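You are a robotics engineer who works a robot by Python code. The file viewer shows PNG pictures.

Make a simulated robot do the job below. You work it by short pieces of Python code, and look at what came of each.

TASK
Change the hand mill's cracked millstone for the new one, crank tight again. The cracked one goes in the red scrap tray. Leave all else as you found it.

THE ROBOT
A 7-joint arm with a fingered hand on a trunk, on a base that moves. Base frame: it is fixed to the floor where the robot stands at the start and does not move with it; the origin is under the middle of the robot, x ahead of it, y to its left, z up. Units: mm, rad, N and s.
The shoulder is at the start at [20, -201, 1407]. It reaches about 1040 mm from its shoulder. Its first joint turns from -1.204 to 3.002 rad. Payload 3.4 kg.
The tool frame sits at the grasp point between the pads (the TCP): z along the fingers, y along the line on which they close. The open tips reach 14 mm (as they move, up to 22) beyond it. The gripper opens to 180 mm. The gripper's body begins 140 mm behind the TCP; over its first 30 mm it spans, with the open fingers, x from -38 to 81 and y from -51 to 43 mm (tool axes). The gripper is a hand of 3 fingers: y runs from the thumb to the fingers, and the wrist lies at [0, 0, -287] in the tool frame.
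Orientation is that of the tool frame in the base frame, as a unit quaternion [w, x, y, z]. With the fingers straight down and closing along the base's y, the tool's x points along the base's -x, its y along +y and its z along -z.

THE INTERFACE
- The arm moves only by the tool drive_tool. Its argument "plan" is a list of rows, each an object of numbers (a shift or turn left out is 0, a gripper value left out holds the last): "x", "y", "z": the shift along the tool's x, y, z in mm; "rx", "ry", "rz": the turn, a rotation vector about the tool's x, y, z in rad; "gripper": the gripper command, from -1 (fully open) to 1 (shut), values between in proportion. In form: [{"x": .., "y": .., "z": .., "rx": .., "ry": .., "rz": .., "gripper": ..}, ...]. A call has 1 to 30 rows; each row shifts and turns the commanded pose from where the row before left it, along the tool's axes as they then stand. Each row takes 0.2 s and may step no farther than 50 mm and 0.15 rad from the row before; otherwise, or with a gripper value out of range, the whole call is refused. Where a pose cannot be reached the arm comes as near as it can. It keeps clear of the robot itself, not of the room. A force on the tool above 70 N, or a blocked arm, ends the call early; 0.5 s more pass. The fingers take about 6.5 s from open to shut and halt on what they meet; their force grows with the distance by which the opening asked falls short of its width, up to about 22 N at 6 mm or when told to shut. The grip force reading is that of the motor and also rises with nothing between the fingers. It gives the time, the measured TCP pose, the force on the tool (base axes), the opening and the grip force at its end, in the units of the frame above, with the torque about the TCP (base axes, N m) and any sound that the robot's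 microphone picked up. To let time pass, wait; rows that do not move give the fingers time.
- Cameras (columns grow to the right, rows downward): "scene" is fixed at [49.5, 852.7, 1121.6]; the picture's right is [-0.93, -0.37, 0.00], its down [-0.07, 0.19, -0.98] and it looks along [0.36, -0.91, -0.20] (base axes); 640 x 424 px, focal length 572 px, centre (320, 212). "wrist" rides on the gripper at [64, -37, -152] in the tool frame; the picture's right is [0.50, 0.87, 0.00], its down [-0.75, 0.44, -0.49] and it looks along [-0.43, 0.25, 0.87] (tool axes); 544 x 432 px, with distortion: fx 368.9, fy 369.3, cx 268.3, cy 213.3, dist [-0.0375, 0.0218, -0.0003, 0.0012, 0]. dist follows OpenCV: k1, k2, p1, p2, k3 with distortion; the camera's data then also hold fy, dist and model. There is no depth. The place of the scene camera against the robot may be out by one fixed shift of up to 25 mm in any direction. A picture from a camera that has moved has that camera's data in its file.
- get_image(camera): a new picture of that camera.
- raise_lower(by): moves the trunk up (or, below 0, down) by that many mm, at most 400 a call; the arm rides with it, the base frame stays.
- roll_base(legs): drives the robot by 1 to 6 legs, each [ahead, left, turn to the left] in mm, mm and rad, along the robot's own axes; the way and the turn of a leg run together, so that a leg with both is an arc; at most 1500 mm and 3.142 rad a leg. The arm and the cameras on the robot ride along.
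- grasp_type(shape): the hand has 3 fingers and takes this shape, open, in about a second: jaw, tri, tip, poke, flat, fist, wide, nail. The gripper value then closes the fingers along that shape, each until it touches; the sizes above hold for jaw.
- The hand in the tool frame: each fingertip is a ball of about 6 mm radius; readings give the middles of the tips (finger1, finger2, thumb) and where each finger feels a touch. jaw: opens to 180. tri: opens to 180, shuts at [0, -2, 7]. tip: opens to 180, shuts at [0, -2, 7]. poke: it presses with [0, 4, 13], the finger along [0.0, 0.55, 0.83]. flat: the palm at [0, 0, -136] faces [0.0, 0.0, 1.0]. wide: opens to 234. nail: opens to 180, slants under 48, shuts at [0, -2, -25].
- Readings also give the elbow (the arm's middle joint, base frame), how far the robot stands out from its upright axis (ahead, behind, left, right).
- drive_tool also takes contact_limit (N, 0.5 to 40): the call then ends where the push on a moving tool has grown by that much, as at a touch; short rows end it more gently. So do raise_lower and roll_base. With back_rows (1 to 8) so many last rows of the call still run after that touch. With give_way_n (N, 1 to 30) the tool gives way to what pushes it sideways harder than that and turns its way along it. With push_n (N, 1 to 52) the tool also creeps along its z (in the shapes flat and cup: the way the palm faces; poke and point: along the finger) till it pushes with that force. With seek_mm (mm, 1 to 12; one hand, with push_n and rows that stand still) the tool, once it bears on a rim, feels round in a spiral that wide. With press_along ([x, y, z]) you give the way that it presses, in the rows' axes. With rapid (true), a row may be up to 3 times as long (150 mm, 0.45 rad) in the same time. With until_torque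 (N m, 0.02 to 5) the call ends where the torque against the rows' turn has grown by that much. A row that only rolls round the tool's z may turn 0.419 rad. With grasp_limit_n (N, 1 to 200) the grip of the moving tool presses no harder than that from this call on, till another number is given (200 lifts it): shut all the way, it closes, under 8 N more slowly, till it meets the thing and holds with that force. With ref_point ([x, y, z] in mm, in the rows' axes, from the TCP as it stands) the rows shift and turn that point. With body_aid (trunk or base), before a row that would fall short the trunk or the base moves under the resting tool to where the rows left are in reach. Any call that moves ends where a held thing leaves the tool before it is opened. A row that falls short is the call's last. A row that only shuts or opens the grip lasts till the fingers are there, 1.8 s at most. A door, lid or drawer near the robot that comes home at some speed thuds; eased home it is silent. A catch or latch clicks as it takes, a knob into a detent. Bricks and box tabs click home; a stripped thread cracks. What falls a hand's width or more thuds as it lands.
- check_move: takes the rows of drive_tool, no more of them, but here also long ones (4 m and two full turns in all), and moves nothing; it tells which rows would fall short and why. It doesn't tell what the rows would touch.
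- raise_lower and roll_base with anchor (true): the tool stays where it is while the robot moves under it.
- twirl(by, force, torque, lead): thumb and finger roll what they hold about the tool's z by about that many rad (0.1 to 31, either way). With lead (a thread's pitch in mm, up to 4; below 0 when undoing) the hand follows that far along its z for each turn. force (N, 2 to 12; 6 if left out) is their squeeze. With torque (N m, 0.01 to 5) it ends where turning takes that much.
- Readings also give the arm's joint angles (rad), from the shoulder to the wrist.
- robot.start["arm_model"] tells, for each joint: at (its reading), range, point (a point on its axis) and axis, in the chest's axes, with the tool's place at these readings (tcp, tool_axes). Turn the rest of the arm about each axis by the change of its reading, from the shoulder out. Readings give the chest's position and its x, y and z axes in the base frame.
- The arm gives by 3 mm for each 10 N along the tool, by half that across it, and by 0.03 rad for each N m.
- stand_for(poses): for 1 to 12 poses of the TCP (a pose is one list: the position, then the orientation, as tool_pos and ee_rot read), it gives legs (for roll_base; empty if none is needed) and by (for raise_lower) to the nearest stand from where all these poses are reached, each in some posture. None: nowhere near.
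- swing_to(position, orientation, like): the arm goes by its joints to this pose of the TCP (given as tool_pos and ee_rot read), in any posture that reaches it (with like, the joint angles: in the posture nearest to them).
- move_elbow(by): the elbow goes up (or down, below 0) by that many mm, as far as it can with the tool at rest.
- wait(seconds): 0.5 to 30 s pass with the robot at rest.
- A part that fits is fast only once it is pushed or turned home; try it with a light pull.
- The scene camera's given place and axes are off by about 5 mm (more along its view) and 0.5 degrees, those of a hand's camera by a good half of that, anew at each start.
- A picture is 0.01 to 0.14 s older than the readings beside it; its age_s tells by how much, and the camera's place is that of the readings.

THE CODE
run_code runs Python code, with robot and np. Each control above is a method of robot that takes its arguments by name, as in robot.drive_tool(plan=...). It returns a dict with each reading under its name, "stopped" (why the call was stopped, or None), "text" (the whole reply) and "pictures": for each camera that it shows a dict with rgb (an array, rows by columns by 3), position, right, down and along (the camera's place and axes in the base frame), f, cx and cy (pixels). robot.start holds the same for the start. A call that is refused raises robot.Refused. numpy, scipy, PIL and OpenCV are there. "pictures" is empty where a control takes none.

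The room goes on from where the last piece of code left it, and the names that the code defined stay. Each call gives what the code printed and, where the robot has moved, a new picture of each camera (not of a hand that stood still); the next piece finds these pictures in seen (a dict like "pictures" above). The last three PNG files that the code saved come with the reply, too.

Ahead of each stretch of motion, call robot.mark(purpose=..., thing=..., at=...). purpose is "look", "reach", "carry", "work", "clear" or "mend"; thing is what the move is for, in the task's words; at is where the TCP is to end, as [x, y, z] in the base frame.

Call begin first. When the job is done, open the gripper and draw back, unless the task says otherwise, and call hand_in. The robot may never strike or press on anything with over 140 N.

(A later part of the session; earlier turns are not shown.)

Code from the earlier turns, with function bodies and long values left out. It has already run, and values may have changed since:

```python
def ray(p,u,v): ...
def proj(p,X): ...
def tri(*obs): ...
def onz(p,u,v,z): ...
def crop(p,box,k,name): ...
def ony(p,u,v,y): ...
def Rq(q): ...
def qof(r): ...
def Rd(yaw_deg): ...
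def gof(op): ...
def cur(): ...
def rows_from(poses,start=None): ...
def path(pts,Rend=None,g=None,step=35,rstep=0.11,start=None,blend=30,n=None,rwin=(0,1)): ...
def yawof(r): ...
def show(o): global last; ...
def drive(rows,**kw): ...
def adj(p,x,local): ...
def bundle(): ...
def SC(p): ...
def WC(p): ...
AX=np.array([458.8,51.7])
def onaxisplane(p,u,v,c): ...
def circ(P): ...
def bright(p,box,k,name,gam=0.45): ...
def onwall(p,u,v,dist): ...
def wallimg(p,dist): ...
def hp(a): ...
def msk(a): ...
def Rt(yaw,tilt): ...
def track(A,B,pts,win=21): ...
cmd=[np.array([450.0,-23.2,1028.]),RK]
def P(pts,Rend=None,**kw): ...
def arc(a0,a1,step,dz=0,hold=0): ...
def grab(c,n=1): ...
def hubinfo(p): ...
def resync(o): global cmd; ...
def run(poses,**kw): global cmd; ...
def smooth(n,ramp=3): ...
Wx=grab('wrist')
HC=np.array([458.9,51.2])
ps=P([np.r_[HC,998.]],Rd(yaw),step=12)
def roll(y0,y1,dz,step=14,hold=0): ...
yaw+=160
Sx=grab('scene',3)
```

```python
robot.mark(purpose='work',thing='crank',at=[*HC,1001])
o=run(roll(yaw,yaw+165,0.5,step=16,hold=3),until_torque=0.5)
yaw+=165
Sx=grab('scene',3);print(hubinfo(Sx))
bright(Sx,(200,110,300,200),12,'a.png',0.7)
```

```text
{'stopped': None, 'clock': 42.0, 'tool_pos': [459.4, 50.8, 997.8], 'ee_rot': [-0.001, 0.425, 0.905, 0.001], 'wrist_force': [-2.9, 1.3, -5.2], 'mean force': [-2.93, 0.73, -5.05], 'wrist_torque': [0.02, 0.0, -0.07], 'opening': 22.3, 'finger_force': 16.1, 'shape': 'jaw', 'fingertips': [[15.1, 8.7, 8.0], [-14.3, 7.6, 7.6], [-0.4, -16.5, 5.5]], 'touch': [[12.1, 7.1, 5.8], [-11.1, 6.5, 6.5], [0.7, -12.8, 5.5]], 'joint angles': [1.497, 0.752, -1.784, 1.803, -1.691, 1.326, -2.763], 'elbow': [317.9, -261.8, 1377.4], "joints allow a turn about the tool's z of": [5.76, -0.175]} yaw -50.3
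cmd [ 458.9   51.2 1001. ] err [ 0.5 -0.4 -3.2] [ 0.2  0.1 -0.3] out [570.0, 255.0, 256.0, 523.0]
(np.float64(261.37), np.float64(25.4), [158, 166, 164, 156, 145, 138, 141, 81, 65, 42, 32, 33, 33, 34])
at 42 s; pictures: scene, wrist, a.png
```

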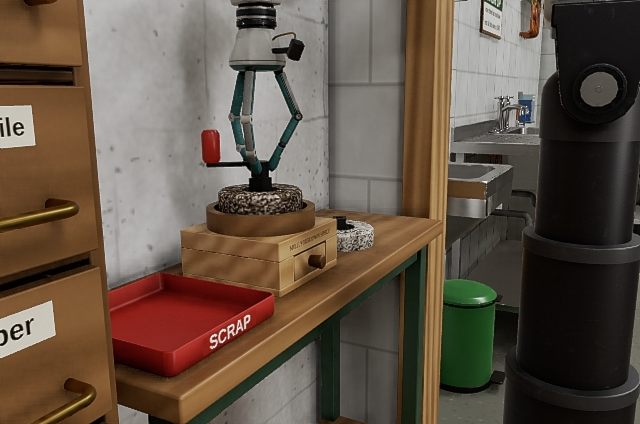

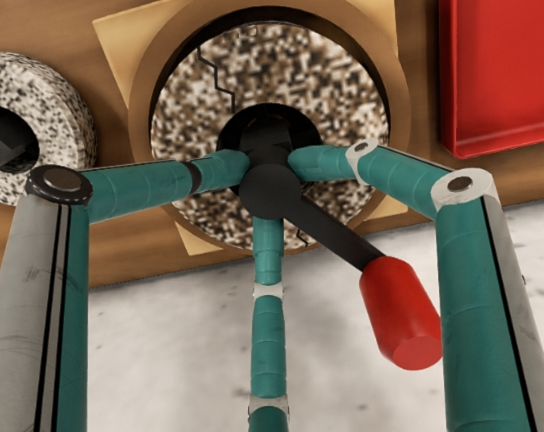

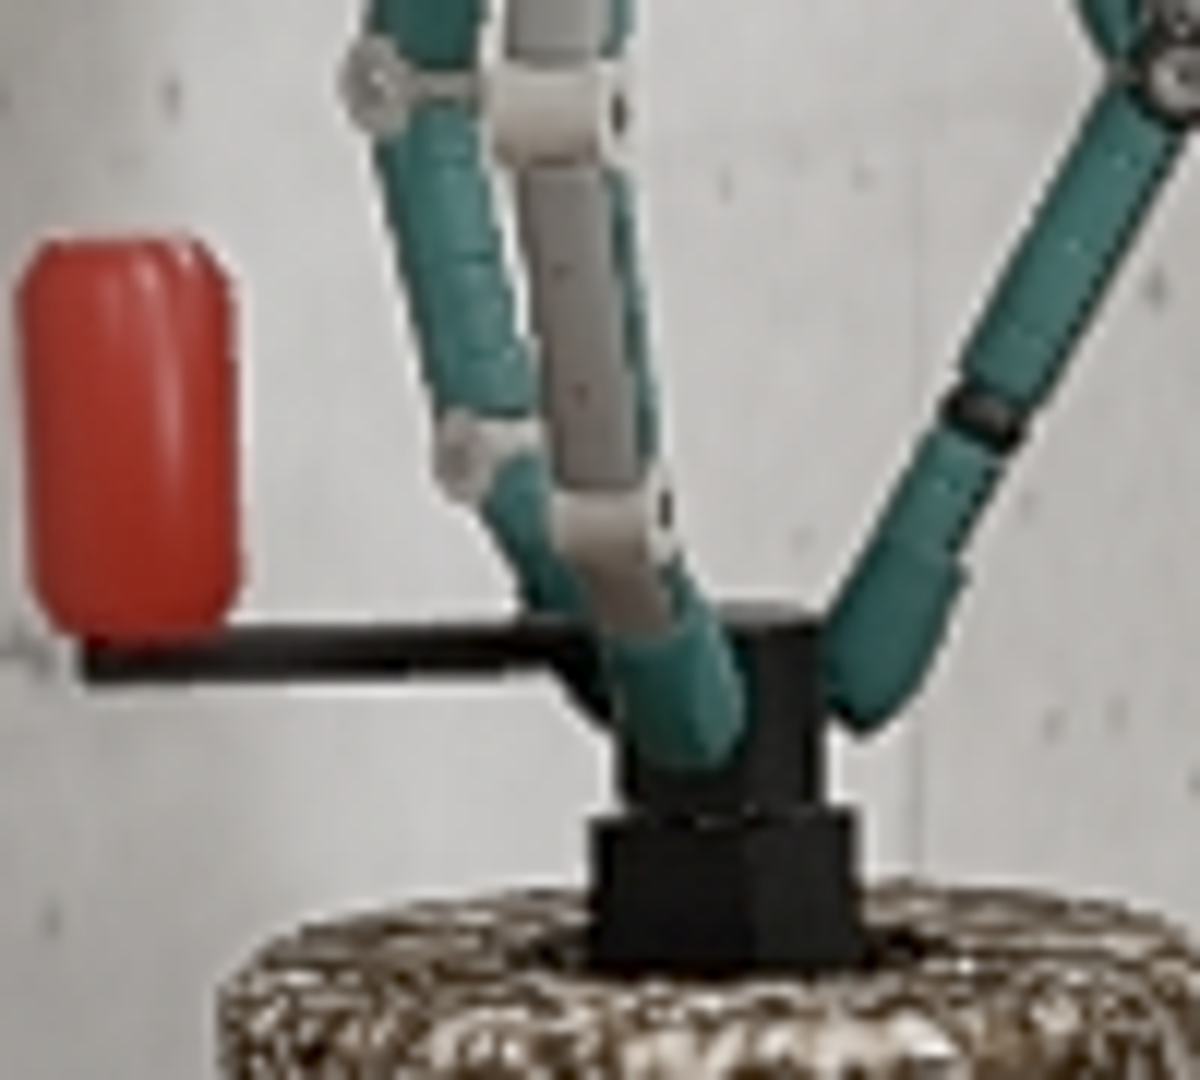

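```python
def regrip_path(y0,y1,zend,ztop=1037.,n=17):
    p=cmd[0].copy();g=gof(42)
    out=[(np.r_[p[:2],p[2]+(ztop-p[2])*f],Rd(y0),g) for f in (0.15,0.5,0.8)]
    ts=smooth(n)
    out+=[(np.r_[p[:2]+(HC-p[:2])*t,ztop],Rd(y0+(y1-y0)*t),g) for t in ts]
    out[-1]=(np.r_[HC,ztop-4],Rd(y1),g)
    out+=[(np.r_[HC,ztop+(zend-ztop)*f],Rd(y1),g) for f in (0.35,0.65,0.88,1)]
    return out
robot.mark(purpose='reach',thing='crank hub',at=[*HC,999.5])
yn=-308.
ps=[(cmd[0],cmd[1],gof(42))]+regrip_path(yaw,yn,999.5)
o=run(ps,rapid=True);yaw=yn
```

```text
{'stopped': None, 'clock': 50.0, 'tool_pos': [459.2, 52.4, 998.3], 'ee_rot': [0.0, -0.433, 0.901, 0.001], 'wrist_force': [-0.9, -0.1, -0.3], 'wrist_torque': [0.04, -0.01, -0.02], 'opening': 40.8, 'finger_force': 0.2, 'shape': 'jaw', 'fingertips': [[24.1, 13.2, 7.9], [-24.4, 14.3, 7.5], [0.1, -27.6, 7.2]], 'joint angles': [1.4, 0.763, -1.655, 1.805, -1.744, 1.403, 1.735], 'elbow': [313.2, -267.0, 1352.8], "joints allow a turn about the tool's z of": [1.222, -4.712]} yaw 51.3
cmd [458.9  51.2 999.5] err [ 0.3  1.2 -1.2] [ 0.1  0.1 -0.7] out [568.0, 256.0, 256.0, 522.0]
at 50 s; pictures: scene, wrist
```

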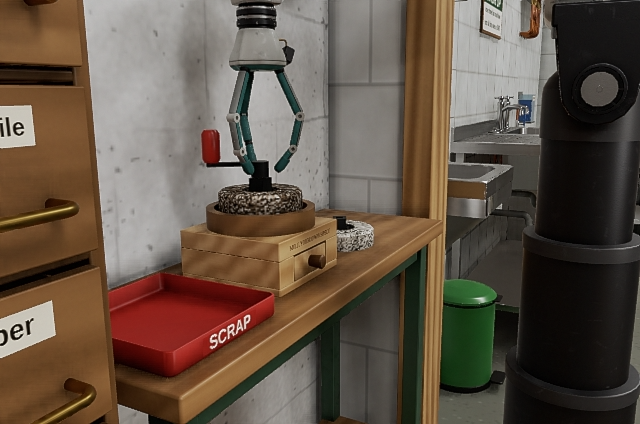

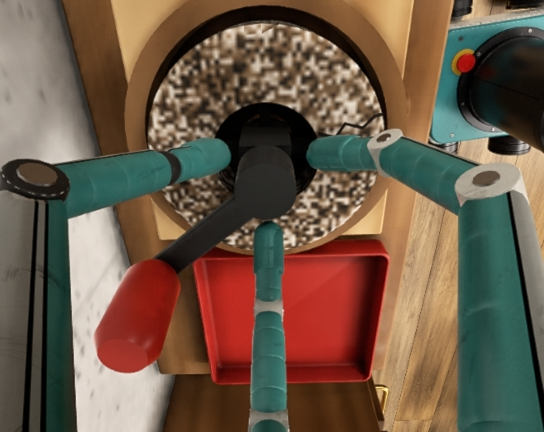

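```python
o=run([(cmd[0]+[0.4,0,0],cmd[1],1.0)]*5,grasp_limit_n=16)
robot.mark(purpose='work',thing='crank',at=[*HC,1003])
for k,dz in enumerate((2.6,0.7)):
    o=run(roll(yaw,yaw+131,dz,step=16,hold=3),until_torque=0.5);yaw+=131
    if o['stopped'] or o['mean force'][2]>-3: break
Sx=grab('scene',3);print(yaw,hubinfo(Sx))
bright(Sx,(210,110,320,200),11,'a.png',0.7)
```

```text
{'stopped': None, 'clock': 52.4, 'tool_pos': [459.2, 52.0, 996.3], 'ee_rot': [0.0, -0.433, 0.901, 0.002], 'wrist_force': [-0.2, 0.6, -0.1], 'mean force': [0.41, -0.17, -0.05], 'wrist_torque': [0.05, 0.03, 0.02], 'opening': 23.7, 'finger_force': 16.1, 'shape': 'jaw', 'fingertips': [[13.6, 7.7, 7.0], [-14.2, 9.9, 6.1], [0.8, -17.2, 5.0]], 'touch': [[10.9, 6.3, 7.6], [-11.6, 7.7, 5.8], [0.8, -13.3, 6.0]], 'joint angles': [1.398, 0.763, -1.655, 1.803, -1.744, 1.401, 1.731], 'elbow': [313.2, -267.0, 1352.8], "joints allow a turn about the tool's z of": [1.222, -4.712]} yaw 51.3
cmd [459.3  51.2 999.5] err [-0.1  0.8 -3.2] [ 0.2  0.1 -0.7] out [569.0, 255.0, 256.0, 522.0]
{'stopped': None, 'clock': 55.0, 'tool_pos': [459.7, 51.5, 998.0], 'ee_rot': [0.002, 1.0, 0.02, 0.0], 'wrist_force': [1.6, 0.4, -8.8], 'mean force': [1.04, -0.64, -8.57], 'wrist_torque': [-0.11, 0.0, -0.11], 'opening': 22.8, 'finger_force': 16.1, 'shape': 'jaw', 'fingertips': [[14.1, 5.9, 7.6], [-13.8, 8.0, 6.9], [0.2, -18.1, 5.9]], 'touch': [[11.5, 4.8, 6.5], [-11.4, 6.0, 6.7], [-0.6, -15.3, 4.8]], 'joint angles': [1.48, 0.75, -1.759, 1.803, -1.703, 1.349, -0.539], 'elbow': [317.9, -259.8, 1371.9], "joints allow a turn about the tool's z of": [3.491, -2.443]} yaw -177.7
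cmd [ 459.3   51.2 1002.1] err [ 0.4  0.3 -4.1] [-0.2 -0.  -0.7] out [571.0, 255.0, 256.0, 523.0]
{'stopped': None, 'clock': 57.7, 'tool_pos': [461.4, 52.6, 999.7], 'ee_rot': [0.0, 0.392, 0.92, 0.002], 'wrist_force': [1.8, 2.9, -12.4], 'mean force': [2.22, 3.2, -11.42], 'wrist_torque': [0.07, -0.05, -0.1], 'opening': 22.2, 'finger_force': 16.3, 'shape': 'jaw', 'fingertips': [[14.1, 5.9, 7.6], [-13.8, 8.0, 6.9], [-0.2, -17.6, 6.9]], 'touch': [[12.2, 4.9, 7.7], [-12.0, 6.4, 6.9], [-0.1, -13.7, 5.8]], 'joint angles': [1.534, 0.747, -1.831, 1.808, -1.672, 1.297, -2.829], 'elbow': [324.1, -261.6, 1386.3], "joints allow a turn about the tool's z of": [5.76, -0.175]} yaw -46.2
cmd [ 459.3   51.2 1002.8] err [ 2.1  1.4 -3.1] [ 0.2 -0.1 -0.2] out [571.0, 255.0, 256.0, 522.0]
-46.0 (np.float64(260.4), np.float64(25.2), [44, 41, 38, 53, 40, 37, 44, 44, 43, 35, 34, 31, 32, 31])
at 58 s; pictures: scene, wrist, a.png
```

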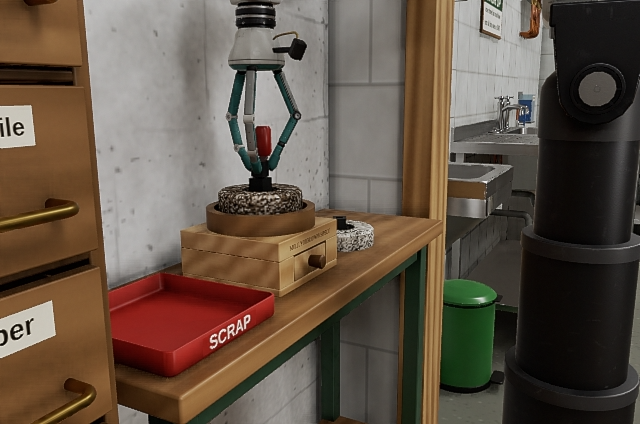

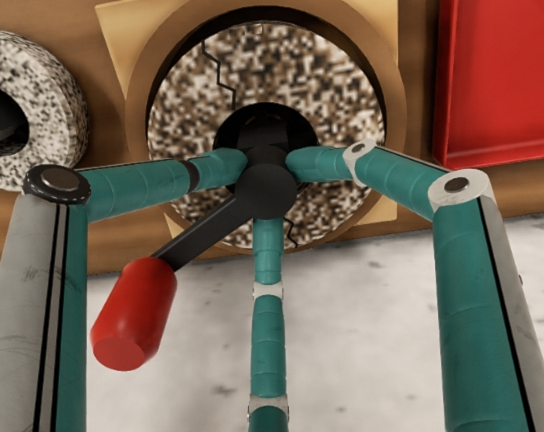

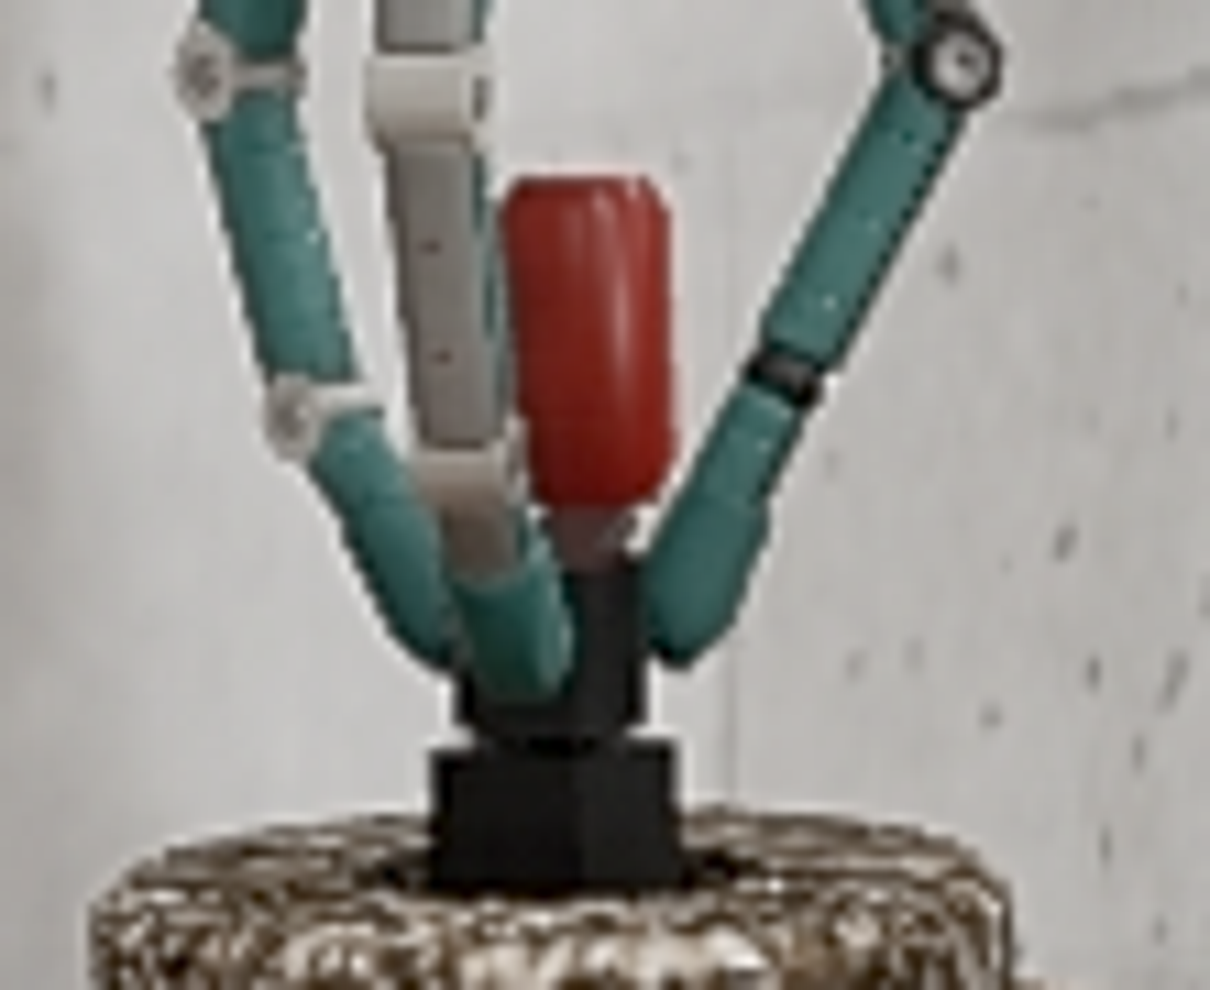

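```python
HC=np.array([459.4,51.4])
robot.mark(purpose='reach',thing='crank hub',at=[*HC,1000.5])
yn=-280.
ps=[(cmd[0],cmd[1],gof(42))]+regrip_path(yaw,yn,1000.5,n=14)
o=run(ps,rapid=True);yaw=yn
assert not o['stopped']
o=run([(cmd[0],cmd[1],1.0)]*5,grasp_limit_n=16)
assert 21<o['opening']<27
robot.mark(purpose='work',thing='crank',at=[*HC,1003.5])
for k,dz in enumerate((2.4,0.5)):
    o=run(roll(yaw,yaw+117,dz,step=16,hold=3),until_torque=0.5);yaw+=117
    if o['stopped'] or o['mean force'][2]>-3: break
Sx=grab('scene',3);print(yaw,hubinfo(Sx))
bright(Sx,(210,110,320,200),11,'a.png',0.7)
```

```text
{'stopped': None, 'clock': 64.9, 'tool_pos': [459.9, 52.1, 1000.3], 'ee_rot': [0.0, -0.64, 0.768, -0.001], 'wrist_force': [0.7, 0.0, 0.2], 'wrist_torque': [0.01, 0.0, -0.03], 'opening': 41.3, 'finger_force': 0.0, 'shape': 'jaw', 'fingertips': [[24.1, 14.2, 8.8], [-23.6, 13.8, 7.7], [0.4, -26.4, 7.0]], 'joint angles': [1.468, 0.752, -1.738, 1.801, -1.709, 1.363, 1.251], 'elbow': [318.6, -262.9, 1369.2], "joints allow a turn about the tool's z of": [1.745, -4.189]} yaw 79.6
cmd [ 459.4   51.4 1000.5] err [ 0.5  0.7 -0.2] [-0.1 -0.1 -0.4] out [570.0, 255.0, 256.0, 522.0]
{'stopped': None, 'clock': 67.5, 'tool_pos': [460.2, 51.8, 999.4], 'ee_rot': [0.0, -0.639, 0.769, 0.0], 'wrist_force': [0.8, -0.2, -1.0], 'mean force': [0.53, -0.04, 0.12], 'wrist_torque': [0.06, 0.04, -0.12], 'opening': 23.3, 'finger_force': 15.7, 'shape': 'jaw', 'fingertips': [[14.9, 9.0, 7.1], [-15.4, 7.9, 7.0], [0.1, -16.6, 5.0]], 'touch': [[11.4, 7.4, 6.8], [-11.5, 6.7, 7.0], [0.0, -13.3, 5.3]], 'joint angles': [1.466, 0.75, -1.738, 1.801, -1.71, 1.36, 1.255], 'elbow': [319.0, -261.0, 1368.6], "joints allow a turn about the tool's z of": [1.745, -4.189]} yaw 79.4
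cmd [ 459.4   51.4 1000.5] err [ 0.8  0.4 -1.1] [ 0.  -0.  -0.6] out [570.0, 255.0, 256.0, 522.0]
{'stopped': None, 'clock': 69.9, 'tool_pos': [457.6, 52.2, 999.1], 'ee_rot': [0.0, 0.99, 0.144, -0.001], 'wrist_force': [-3.6, 1.9, -2.5], 'mean force': [-3.49, 1.54, -3.28], 'wrist_torque': [0.02, 0.06, -0.08], 'opening': 22.7, 'finger_force': 16.4, 'shape': 'jaw', 'fingertips': [[17.0, 5.7, 7.7], [-12.1, 10.5, 7.2], [0.1, -16.6, 5.0]], 'touch': [[14.6, 5.6, 5.1], [-8.7, 8.5, 5.6], [-0.9, -12.9, 5.9]], 'joint angles': [1.525, 0.749, -1.813, 1.808, -1.676, 1.316, -0.784], 'elbow': [322.5, -261.2, 1382.0], "joints allow a turn about the tool's z of": [3.84, -2.094]} yaw -163.4
cmd [ 459.4   51.4 1002.9] err [-1.8  0.8 -3.8] [-0.   0.1 -0.4] out [569.0, 256.0, 256.0, 522.0]
{'stopped': None, 'clock': 72.4, 'tool_pos': [459.6, 51.2, 1000.0], 'ee_rot': [0.0, 0.395, 0.919, 0.0], 'wrist_force': [0.3, 0.1, -5.3], 'mean force': [-0.95, -1.29, -4.1], 'wrist_torque': [-0.07, -0.04, -0.04], 'opening': 22.7, 'finger_force': 15.8, 'shape': 'jaw', 'fingertips': [[14.5, 9.1, 6.8], [-13.8, 8.9, 7.0], [0.0, -16.4, 5.9]], 'touch': [[12.6, 6.5, 5.7], [-11.1, 8.4, 6.9], [-1.3, -13.2, 5.3]], 'joint angles': [1.56, 0.738, -1.864, 1.805, -1.656, 1.285, -2.82], 'elbow': [327.6, -257.1, 1392.3], "joints allow a turn about the tool's z of": [5.76, -0.175]} yaw -46.5
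cmd [ 459.4   51.4 1003.4] err [ 0.2 -0.2 -3.4] [ 0.   0.  -0.5] out [571.0, 255.0, 256.0, 522.0]
-46.0 (np.float64(260.52), np.float64(21.1), [154, 145, 135, 134, 126, 124, 76, 64, 37, 32, 29, 28, 29, 28])
at 72 s; pictures: scene, wrist, a.png
```

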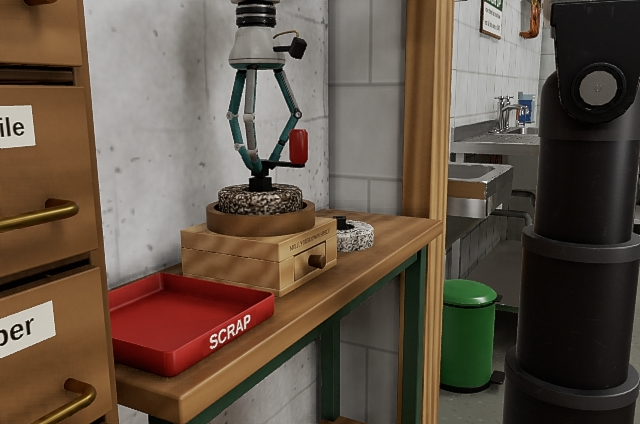

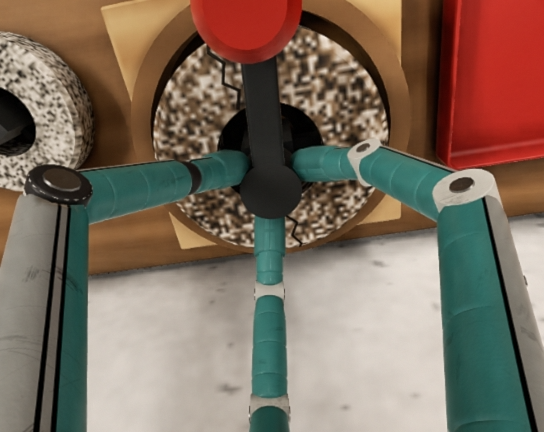

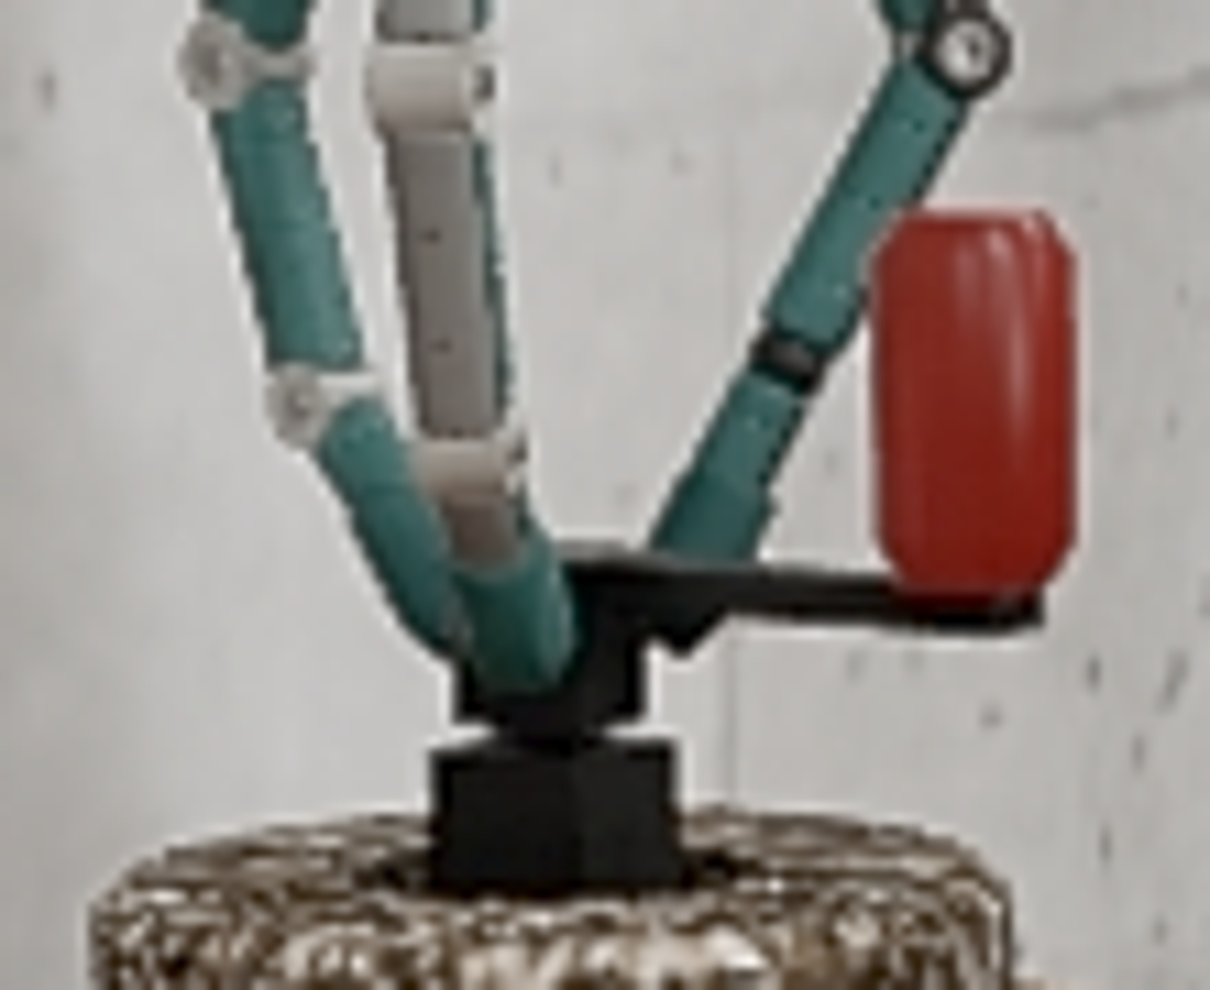

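```python
o=run([(cmd[0]+[0,0,1.5],cmd[1],None)]*4)
def stroke(yn,z):
    global yaw
    robot.mark(purpose='reach',thing='crank hub',at=[*HC,z])
    ps=[(cmd[0],cmd[1],gof(42))]+regrip_path(yaw,yn,z,n=14)
    o=run(ps,rapid=True);yaw=yn
    assert not o['stopped']
    o=run([(cmd[0],cmd[1],1.0)]*3,grasp_limit_n=16)
    assert 21<o['opening']<27
    robot.mark(purpose='work',thing='crank',at=[*HC,z+3.5])
    for k,dz in enumerate((3.0,0.5)):
        d=(-46-yn)/2
        o=run(roll(yaw,yaw+d,dz,step=16,hold=3),until_torque=0.5);yaw+=d
        if o['stopped'] or o['mean force'][2]>-2.6: break
if o['mean force'][2]<-5.5: stroke(-285.,1001.5)
Sx=grab('scene',3);print(yaw,hubinfo(Sx))
bright(Sx,(195,110,320,200),10,'a.png',0.7)
```

```text
{'stopped': None, 'clock': 73.3, 'tool_pos': [459.7, 51.3, 1000.4], 'ee_rot': [-0.001, 0.395, 0.919, -0.002], 'wrist_force': [-2.6, -1.7, -7.6], 'mean force': [-1.18, -1.35, -7.52], 'wrist_torque': [-0.11, -0.02, -0.1], 'opening': 22.7, 'finger_force': 15.9, 'shape': 'jaw', 'fingertips': [[14.5, 9.1, 6.8], [-13.8, 8.9, 7.0], [0.2, -16.7, 5.6]], 'touch': [[13.0, 7.4, 6.2], [-10.8, 8.1, 7.2], [-1.3, -13.5, 6.5]], 'joint angles': [1.562, 0.737, -1.862, 1.805, -1.655, 1.288, -2.82], 'elbow': [327.6, -257.1, 1392.3], "joints allow a turn about the tool's z of": [5.76, -0.175]} yaw -46.5
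cmd [ 459.4   51.4 1004.9] err [ 0.3 -0.1 -4.5] [-0.2  0.2 -0.5] out [571.0, 255.0, 256.0, 522.0]
{'stopped': None, 'clock': 80.7, 'tool_pos': [461.7, 51.0, 1001.0], 'ee_rot': [0.0, -0.607, 0.795, 0.001], 'wrist_force': [0.2, -0.6, -0.9], 'wrist_torque': [-0.03, -0.02, 0.01], 'opening': 41.8, 'finger_force': 0.1, 'shape': 'jaw', 'fingertips': [[24.1, 12.8, 5.8], [-23.6, 14.1, 6.8], [-0.1, -27.3, 6.7]], 'joint angles': [1.513, 0.747, -1.799, 1.798, -1.677, 1.323, 1.332], 'elbow': [321.0, -261.7, 1381.1], "joints allow a turn about the tool's z of": [1.571, -4.189]} yaw 74.7
cmd [ 459.4   51.4 1001.5] err [ 2.3 -0.4 -0.5] [ 0.1  0.1 -0.3] out [572.0, 255.0, 256.0, 523.0]
{'stopped': None, 'clock': 82.7, 'tool_pos': [461.8, 50.8, 999.8], 'ee_rot': [0.0, -0.606, 0.795, 0.001], 'wrist_force': [2.0, -1.8, -1.3], 'mean force': [0.84, -0.74, 0.04], 'wrist_torque': [0.0, -0.05, -0.05], 'opening': 23.5, 'finger_force': 15.9, 'shape': 'jaw', 'fingertips': [[14.2, 8.9, 6.5], [-16.4, 8.5, 7.4], [0.4, -14.6, 5.9]], 'touch': [[10.8, 6.8, 4.7], [-12.5, 8.0, 6.4], [-1.8, -11.6, 6.1]], 'joint angles': [1.513, 0.747, -1.799, 1.799, -1.681, 1.321, 1.335], 'elbow': [321.0, -261.7, 1381.1], "joints allow a turn about the tool's z of": [1.571, -4.189]} yaw 74.6
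cmd [ 459.4   51.4 1001.5] err [ 2.4 -0.6 -1.7] [ 0.1  0.1 -0.4] out [572.0, 255.0, 256.0, 523.0]
{'stopped': None, 'clock': 85.8, 'tool_pos': [463.3, 54.8, 1004.5], 'ee_rot': [0.001, 0.992, 0.124, 0.004], 'wrist_force': [5.0, 5.6, -0.9], 'mean force': [2.8, 3.71, -1.77], 'wrist_torque': [0.07, -0.08, 0.03], 'opening': 21.9, 'finger_force': 16.3, 'shape': 'jaw', 'fingertips': [[12.1, 5.1, 5.4], [-19.9, 7.8, 8.2], [0.3, -12.8, 6.1]], 'touch': [[8.3, 4.6, 4.7], [-16.9, 6.5, 7.1], [-1.3, -10.2, 5.4]], 'joint angles': [1.56, 0.74, -1.852, 1.806, -1.662, 1.286, -0.74], 'elbow': [324.6, -258.2, 1397.7], "joints allow a turn about the tool's z of": [3.665, -2.094]} yaw -165.8
cmd [ 459.4   51.4 1004.5] err [3.9 3.4 0. ] [-0.1 -0.5 -0.2] out [571.0, 256.0, 256.0, 520.0]
-165.5 (np.float64(260.99), np.float64(18.3), [86, 86, 56, 32, 28, 29, 29, 29, 30, 30, 30, 28, 26, 23])
at 86 s; pictures: scene, wrist, a.png
```

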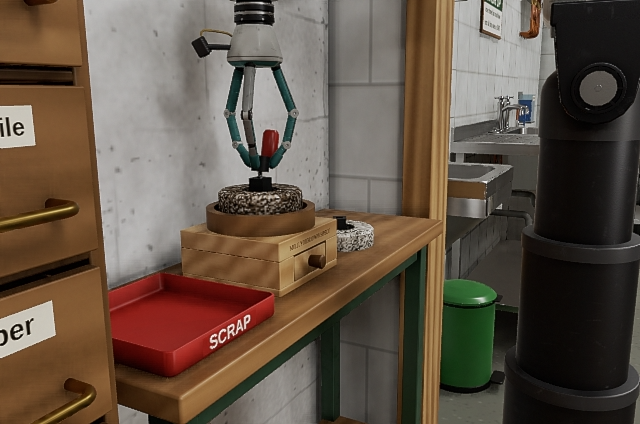

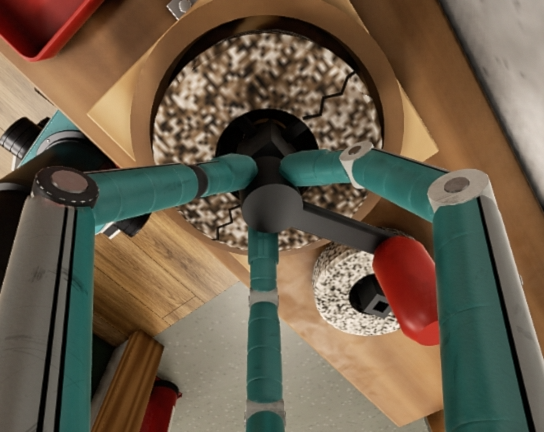

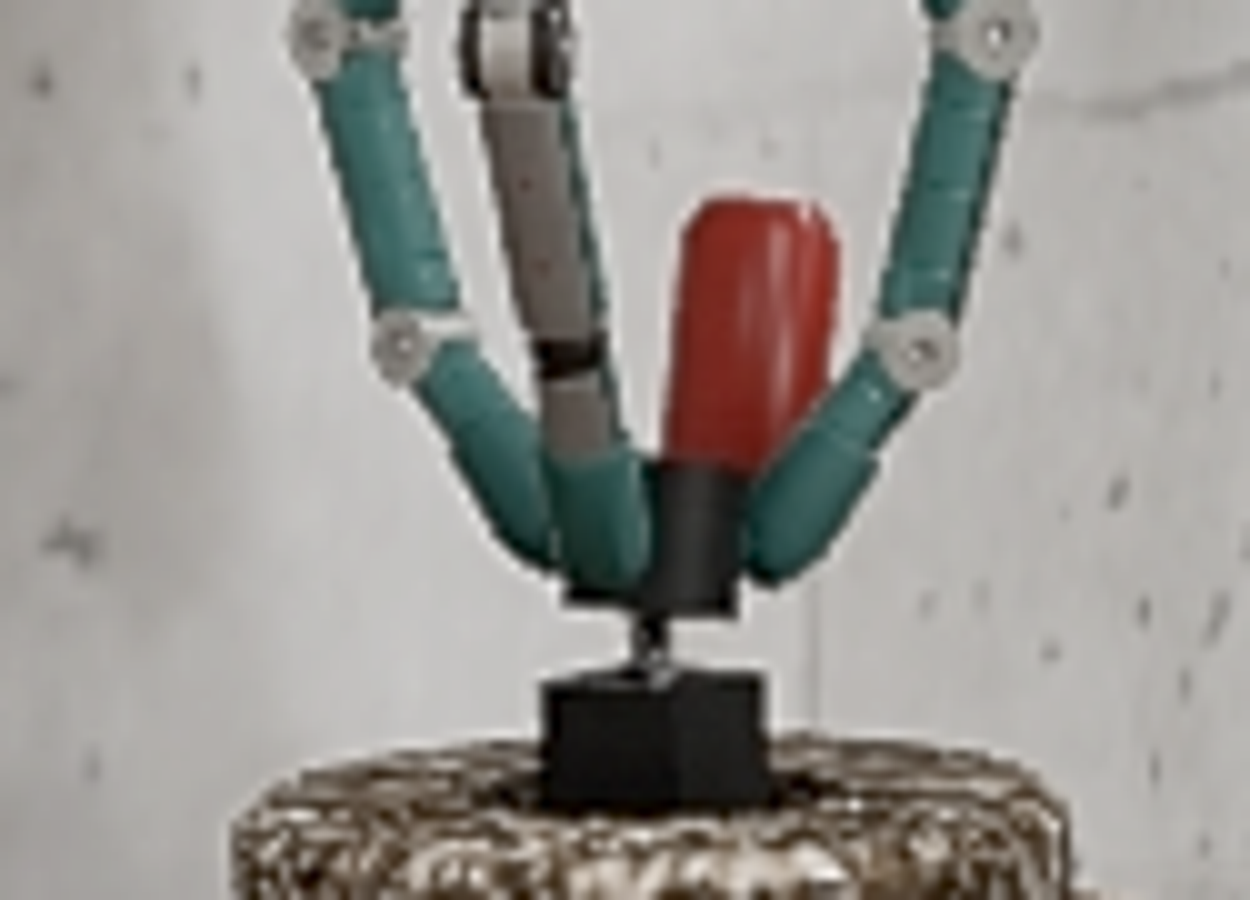

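```python
Sx=grab('scene',8);Wx=grab('wrist',4)
bright(Sx,(240,125,290,195),20,'a.png',0.6);bright(Wx,(220,100,460,360),5,'b.png',0.6)
```

```text
at 86 s; pictures: a.png, b.png
```

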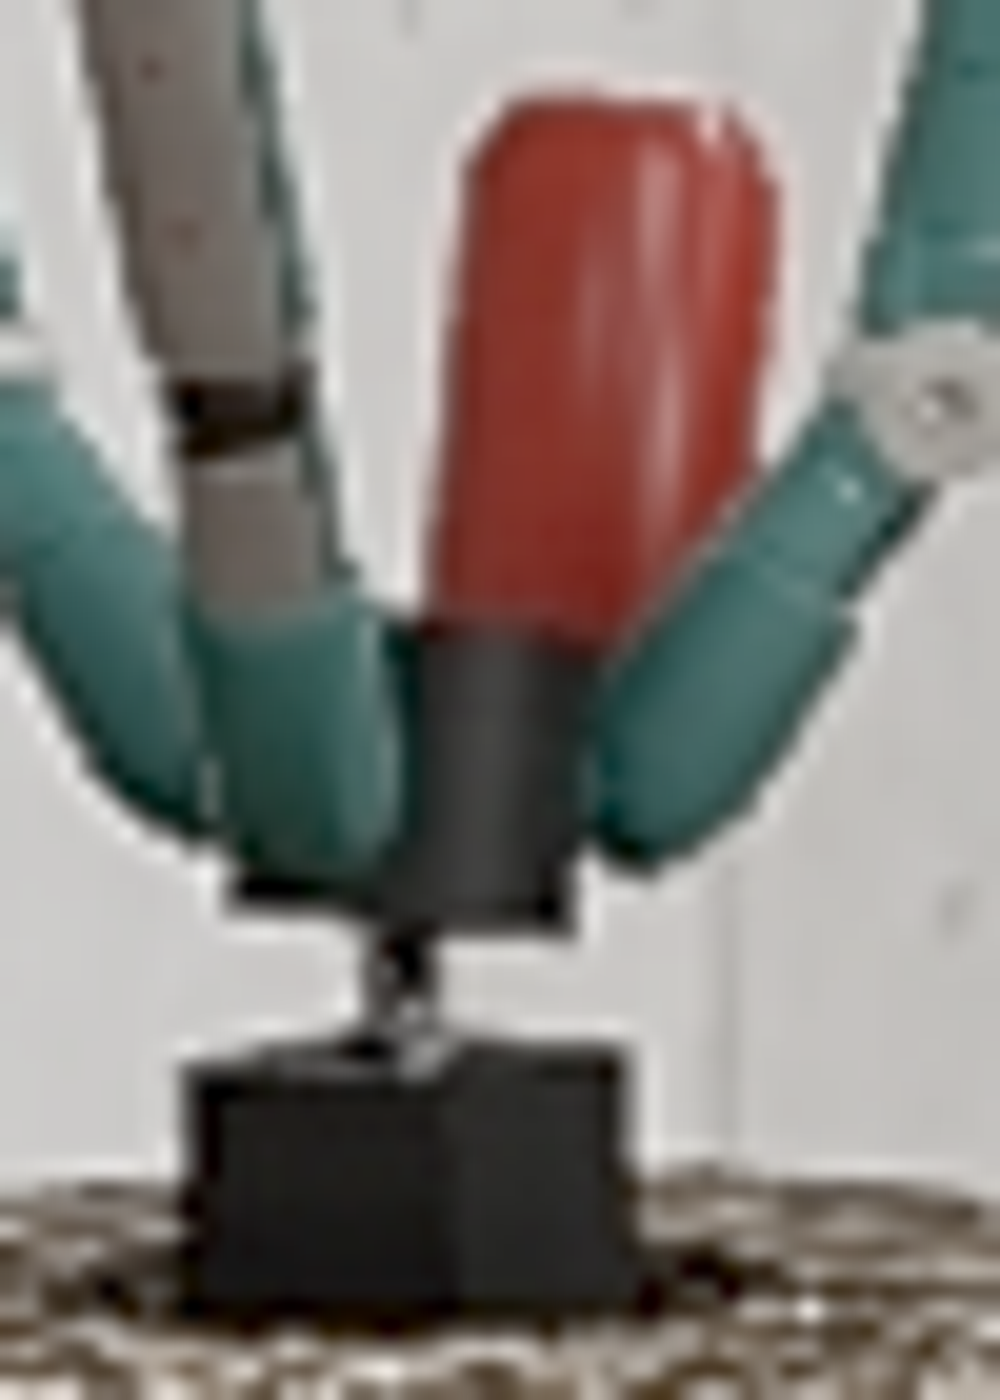

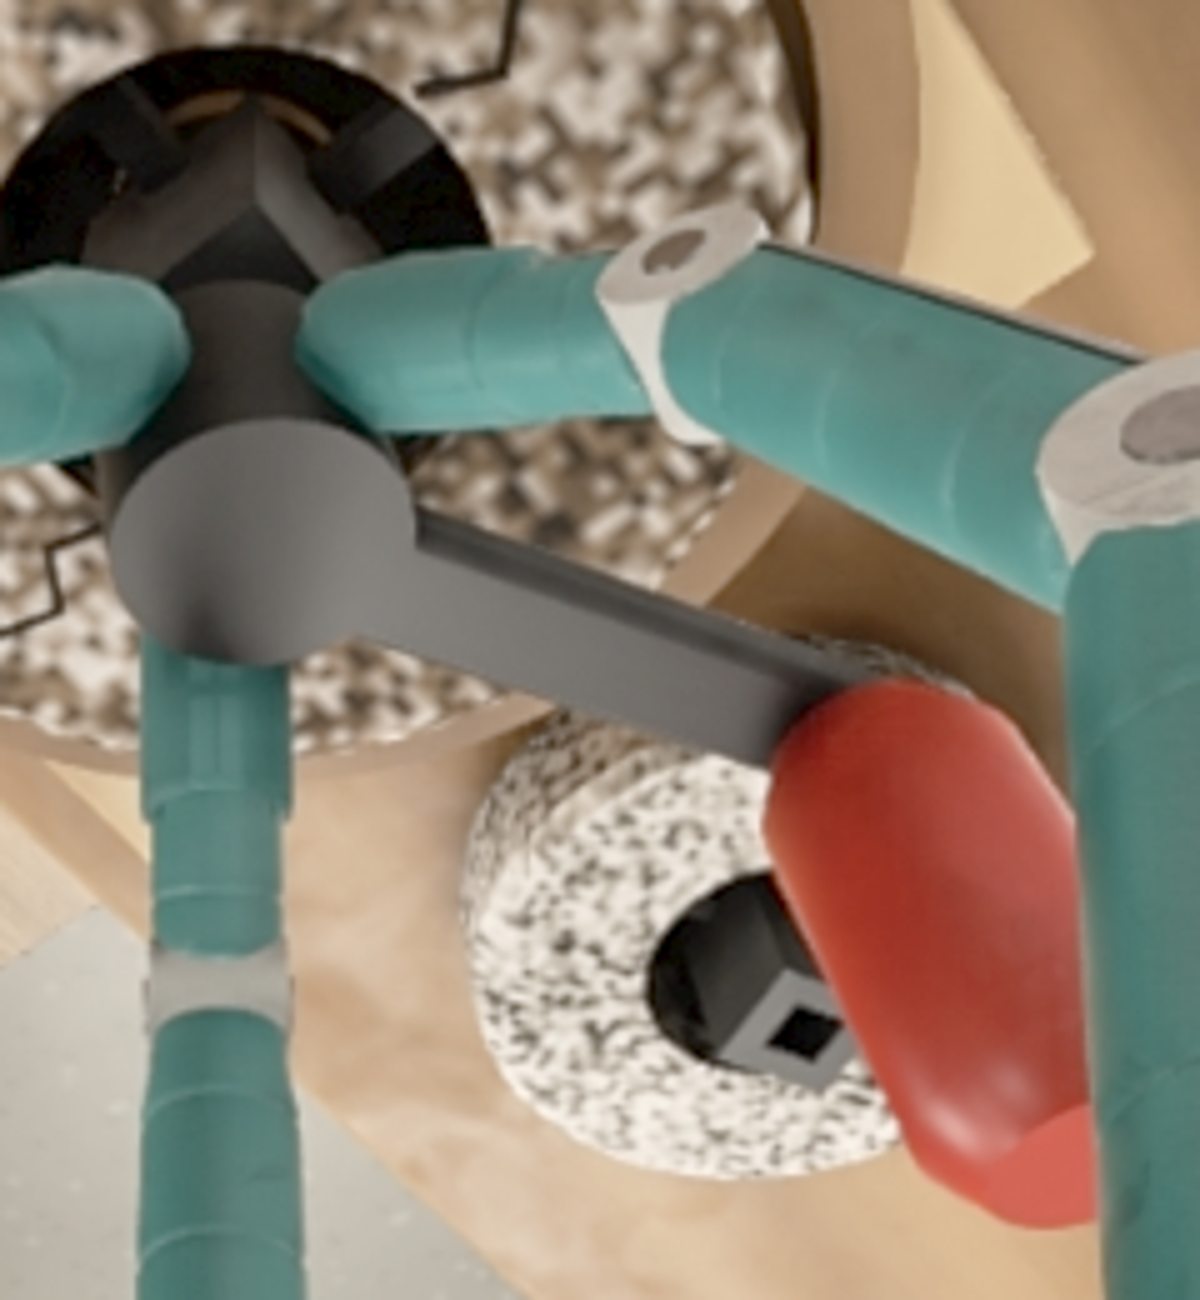

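```python
robot.mark(purpose='carry',thing='crank',at=[462,54,1024])
p=cmd[0].copy()
ps=[(p+d,cmd[1],None) for d in ([1.5,1.5,0.5],[2.8,3,2],[3,3,5],[3,3,9],[3,3,13],[3,3,17],[3,3,20])]
o=run(ps,contact_limit=7)
Sx=grab('scene',6);Wx=grab('wrist',2)
bright(Sx,(235,105,305,195),14,'a.png',0.6)
```

```text
{'stopped': None, 'clock': 87.9, 'tool_pos': [464.4, 55.5, 1022.9], 'ee_rot': [-0.001, 0.992, 0.122, 0.0], 'wrist_force': [-0.7, 0.1, -1.9], 'wrist_torque': [0.09, -0.02, -0.05], 'opening': 21.4, 'finger_force': 15.7, 'shape': 'jaw', 'fingertips': [[11.2, 9.3, 6.5], [-18.5, 12.9, 7.8], [-0.1, -10.6, 5.8]], 'touch': [[9.2, 7.9, 6.5], [-16.4, 12.2, 7.0], [-1.8, -6.2, 6.5]], 'joint angles': [1.583, 0.742, -1.834, 1.81, -1.628, 1.321, -0.745], 'elbow': [324.6, -258.9, 1401.2], "joints allow a turn about the tool's z of": [3.665, -2.094]} yaw -166.0
cmd [ 462.4   54.4 1024.5] err [ 2.   1.1 -1.6] [ 0.1  0.  -0.5] out [573.0, 255.0, 256.0, 522.0]
at 88 s; pictures: scene, wrist, a.png
```

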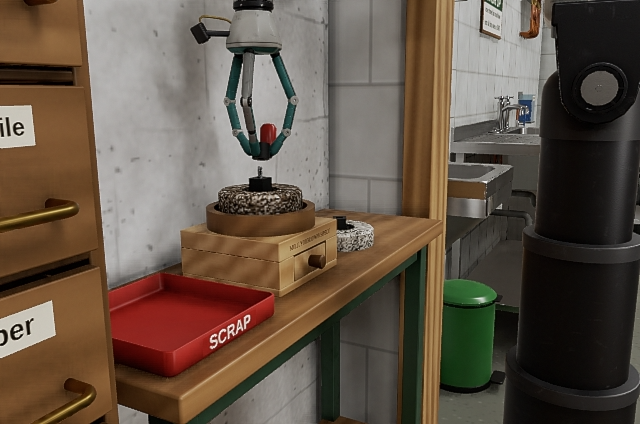

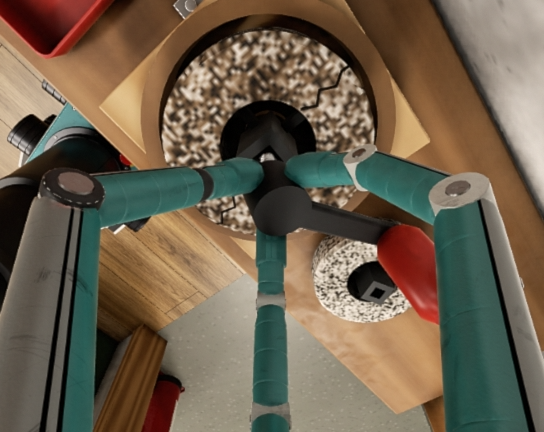

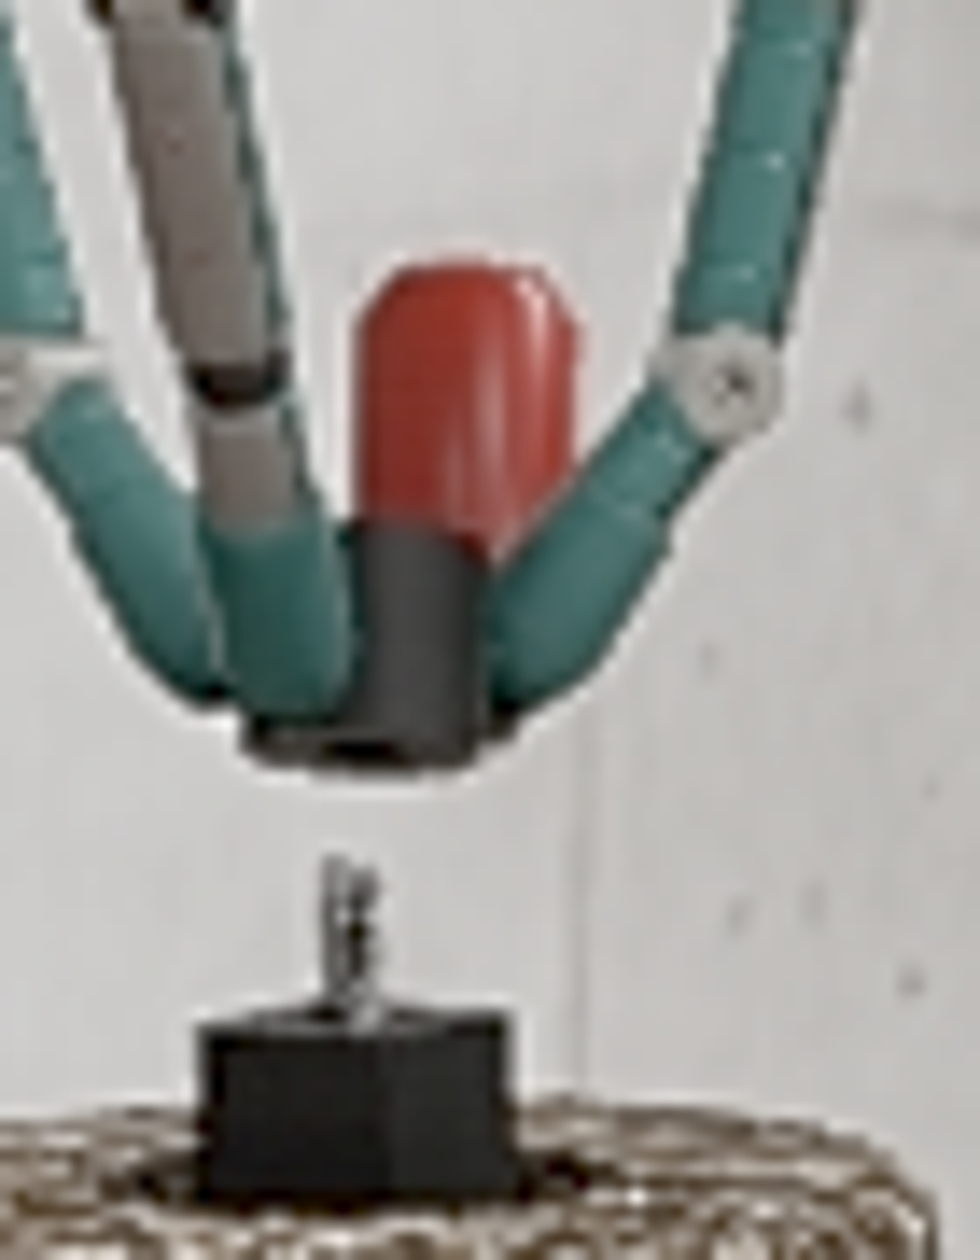

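```python
S6=Sx
PK=np.array([392.,-292.])
ps=P([[440,-80,1030],[*PK,935],[*PK,872]],step=32,blend=80)
c=robot.check_move(plan=rows_from(ps,start=tuple(cmd)));print(len(ps),c['text'])
assert 'every row' in c['text']
robot.mark(purpose='carry',thing='crank',at=[*PK,844])
o=run(ps)
if not o['stopped']:
    o=run([(np.r_[PK,z],cmd[1],None) for z in (867,862,858,854,851,849,847,845.5,844,842.5,841,839.5)],contact_limit=3.5)
Sx=grab('scene',3)
bright(Sx,(310,170,420,260),10,'a.png',0.7)
```

```text
16 every row is in reach
fingertips at the last pose, as now bent (base frame): [[404.0, -298.0, 865.0], [375.0, -309.0, 864.0], [388.0, -282.0, 867.0]]
{'stopped': None, 'clock': 91.8, 'tool_pos': [390.5, -292.8, 871.5], 'ee_rot': [0.002, 0.993, 0.122, 0.002], 'wrist_force': [0.3, -0.2, -1.5], 'wrist_torque': [0.09, 0.02, 0.01], 'opening': 21.0, 'finger_force': 15.7, 'shape': 'jaw', 'fingertips': [[11.2, 9.3, 6.5], [-18.5, 12.9, 7.8], [-0.1, -10.6, 5.8]], 'touch': [[9.1, 7.2, 5.7], [-16.7, 12.2, 6.8], [-0.3, -7.0, 5.8]], 'joint angles': [1.408, 1.365, -2.047, 1.604, -1.649, 0.934, -1.543], 'elbow': [120.7, -393.4, 1376.6], "joints allow a turn about the tool's z of": [4.538, -1.396]} yaw -166.0
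cmd [ 392. -292.  872.] err [-1.5 -0.8 -0.5] [-0.2 -0.3 -0.5] out [466.0, 258.0, 255.0, 646.0]
{'stopped': "stopped in row 12: the force on the tool changed by as much as was asked; the commanded pose now lies on the row's line, as far along as the tool got", 'clock': 94.8, 'tool_pos': [390.7, -293.7, 841.1], 'ee_rot': [0.001, 0.992, 0.122, 0.001], 'wrist_force': [0.9, 0.3, 0.4], 'wrist_torque': [0.06, 0.0, -0.02], 'opening': 21.0, 'finger_force': 16.2, 'shape': 'jaw', 'fingertips': [[11.4, 9.3, 5.5], [-18.5, 12.9, 7.8], [0.0, -10.5, 5.9]], 'touch': [[9.2, 7.5, 6.2], [-16.7, 11.5, 6.9], [-1.1, -6.9, 5.5]], 'joint angles': [1.344, 1.319, -2.054, 1.545, -1.634, 0.864, -1.553], 'elbow': [132.8, -385.3, 1366.0], "joints allow a turn about the tool's z of": [4.538, -1.396], 'stopped in row 12': "the force on the tool changed by as much as was asked; the commanded pose now lies on the row's line, as far along as the tool got"} yaw -166.0
cmd [ 392.  -292.   839.5] err [-1.3 -1.7  1.6] [-0.1 -0.1 -0.5] out [466.0, 258.0, 255.0, 641.0]
at 95 s; pictures: scene, wrist, a.png
```

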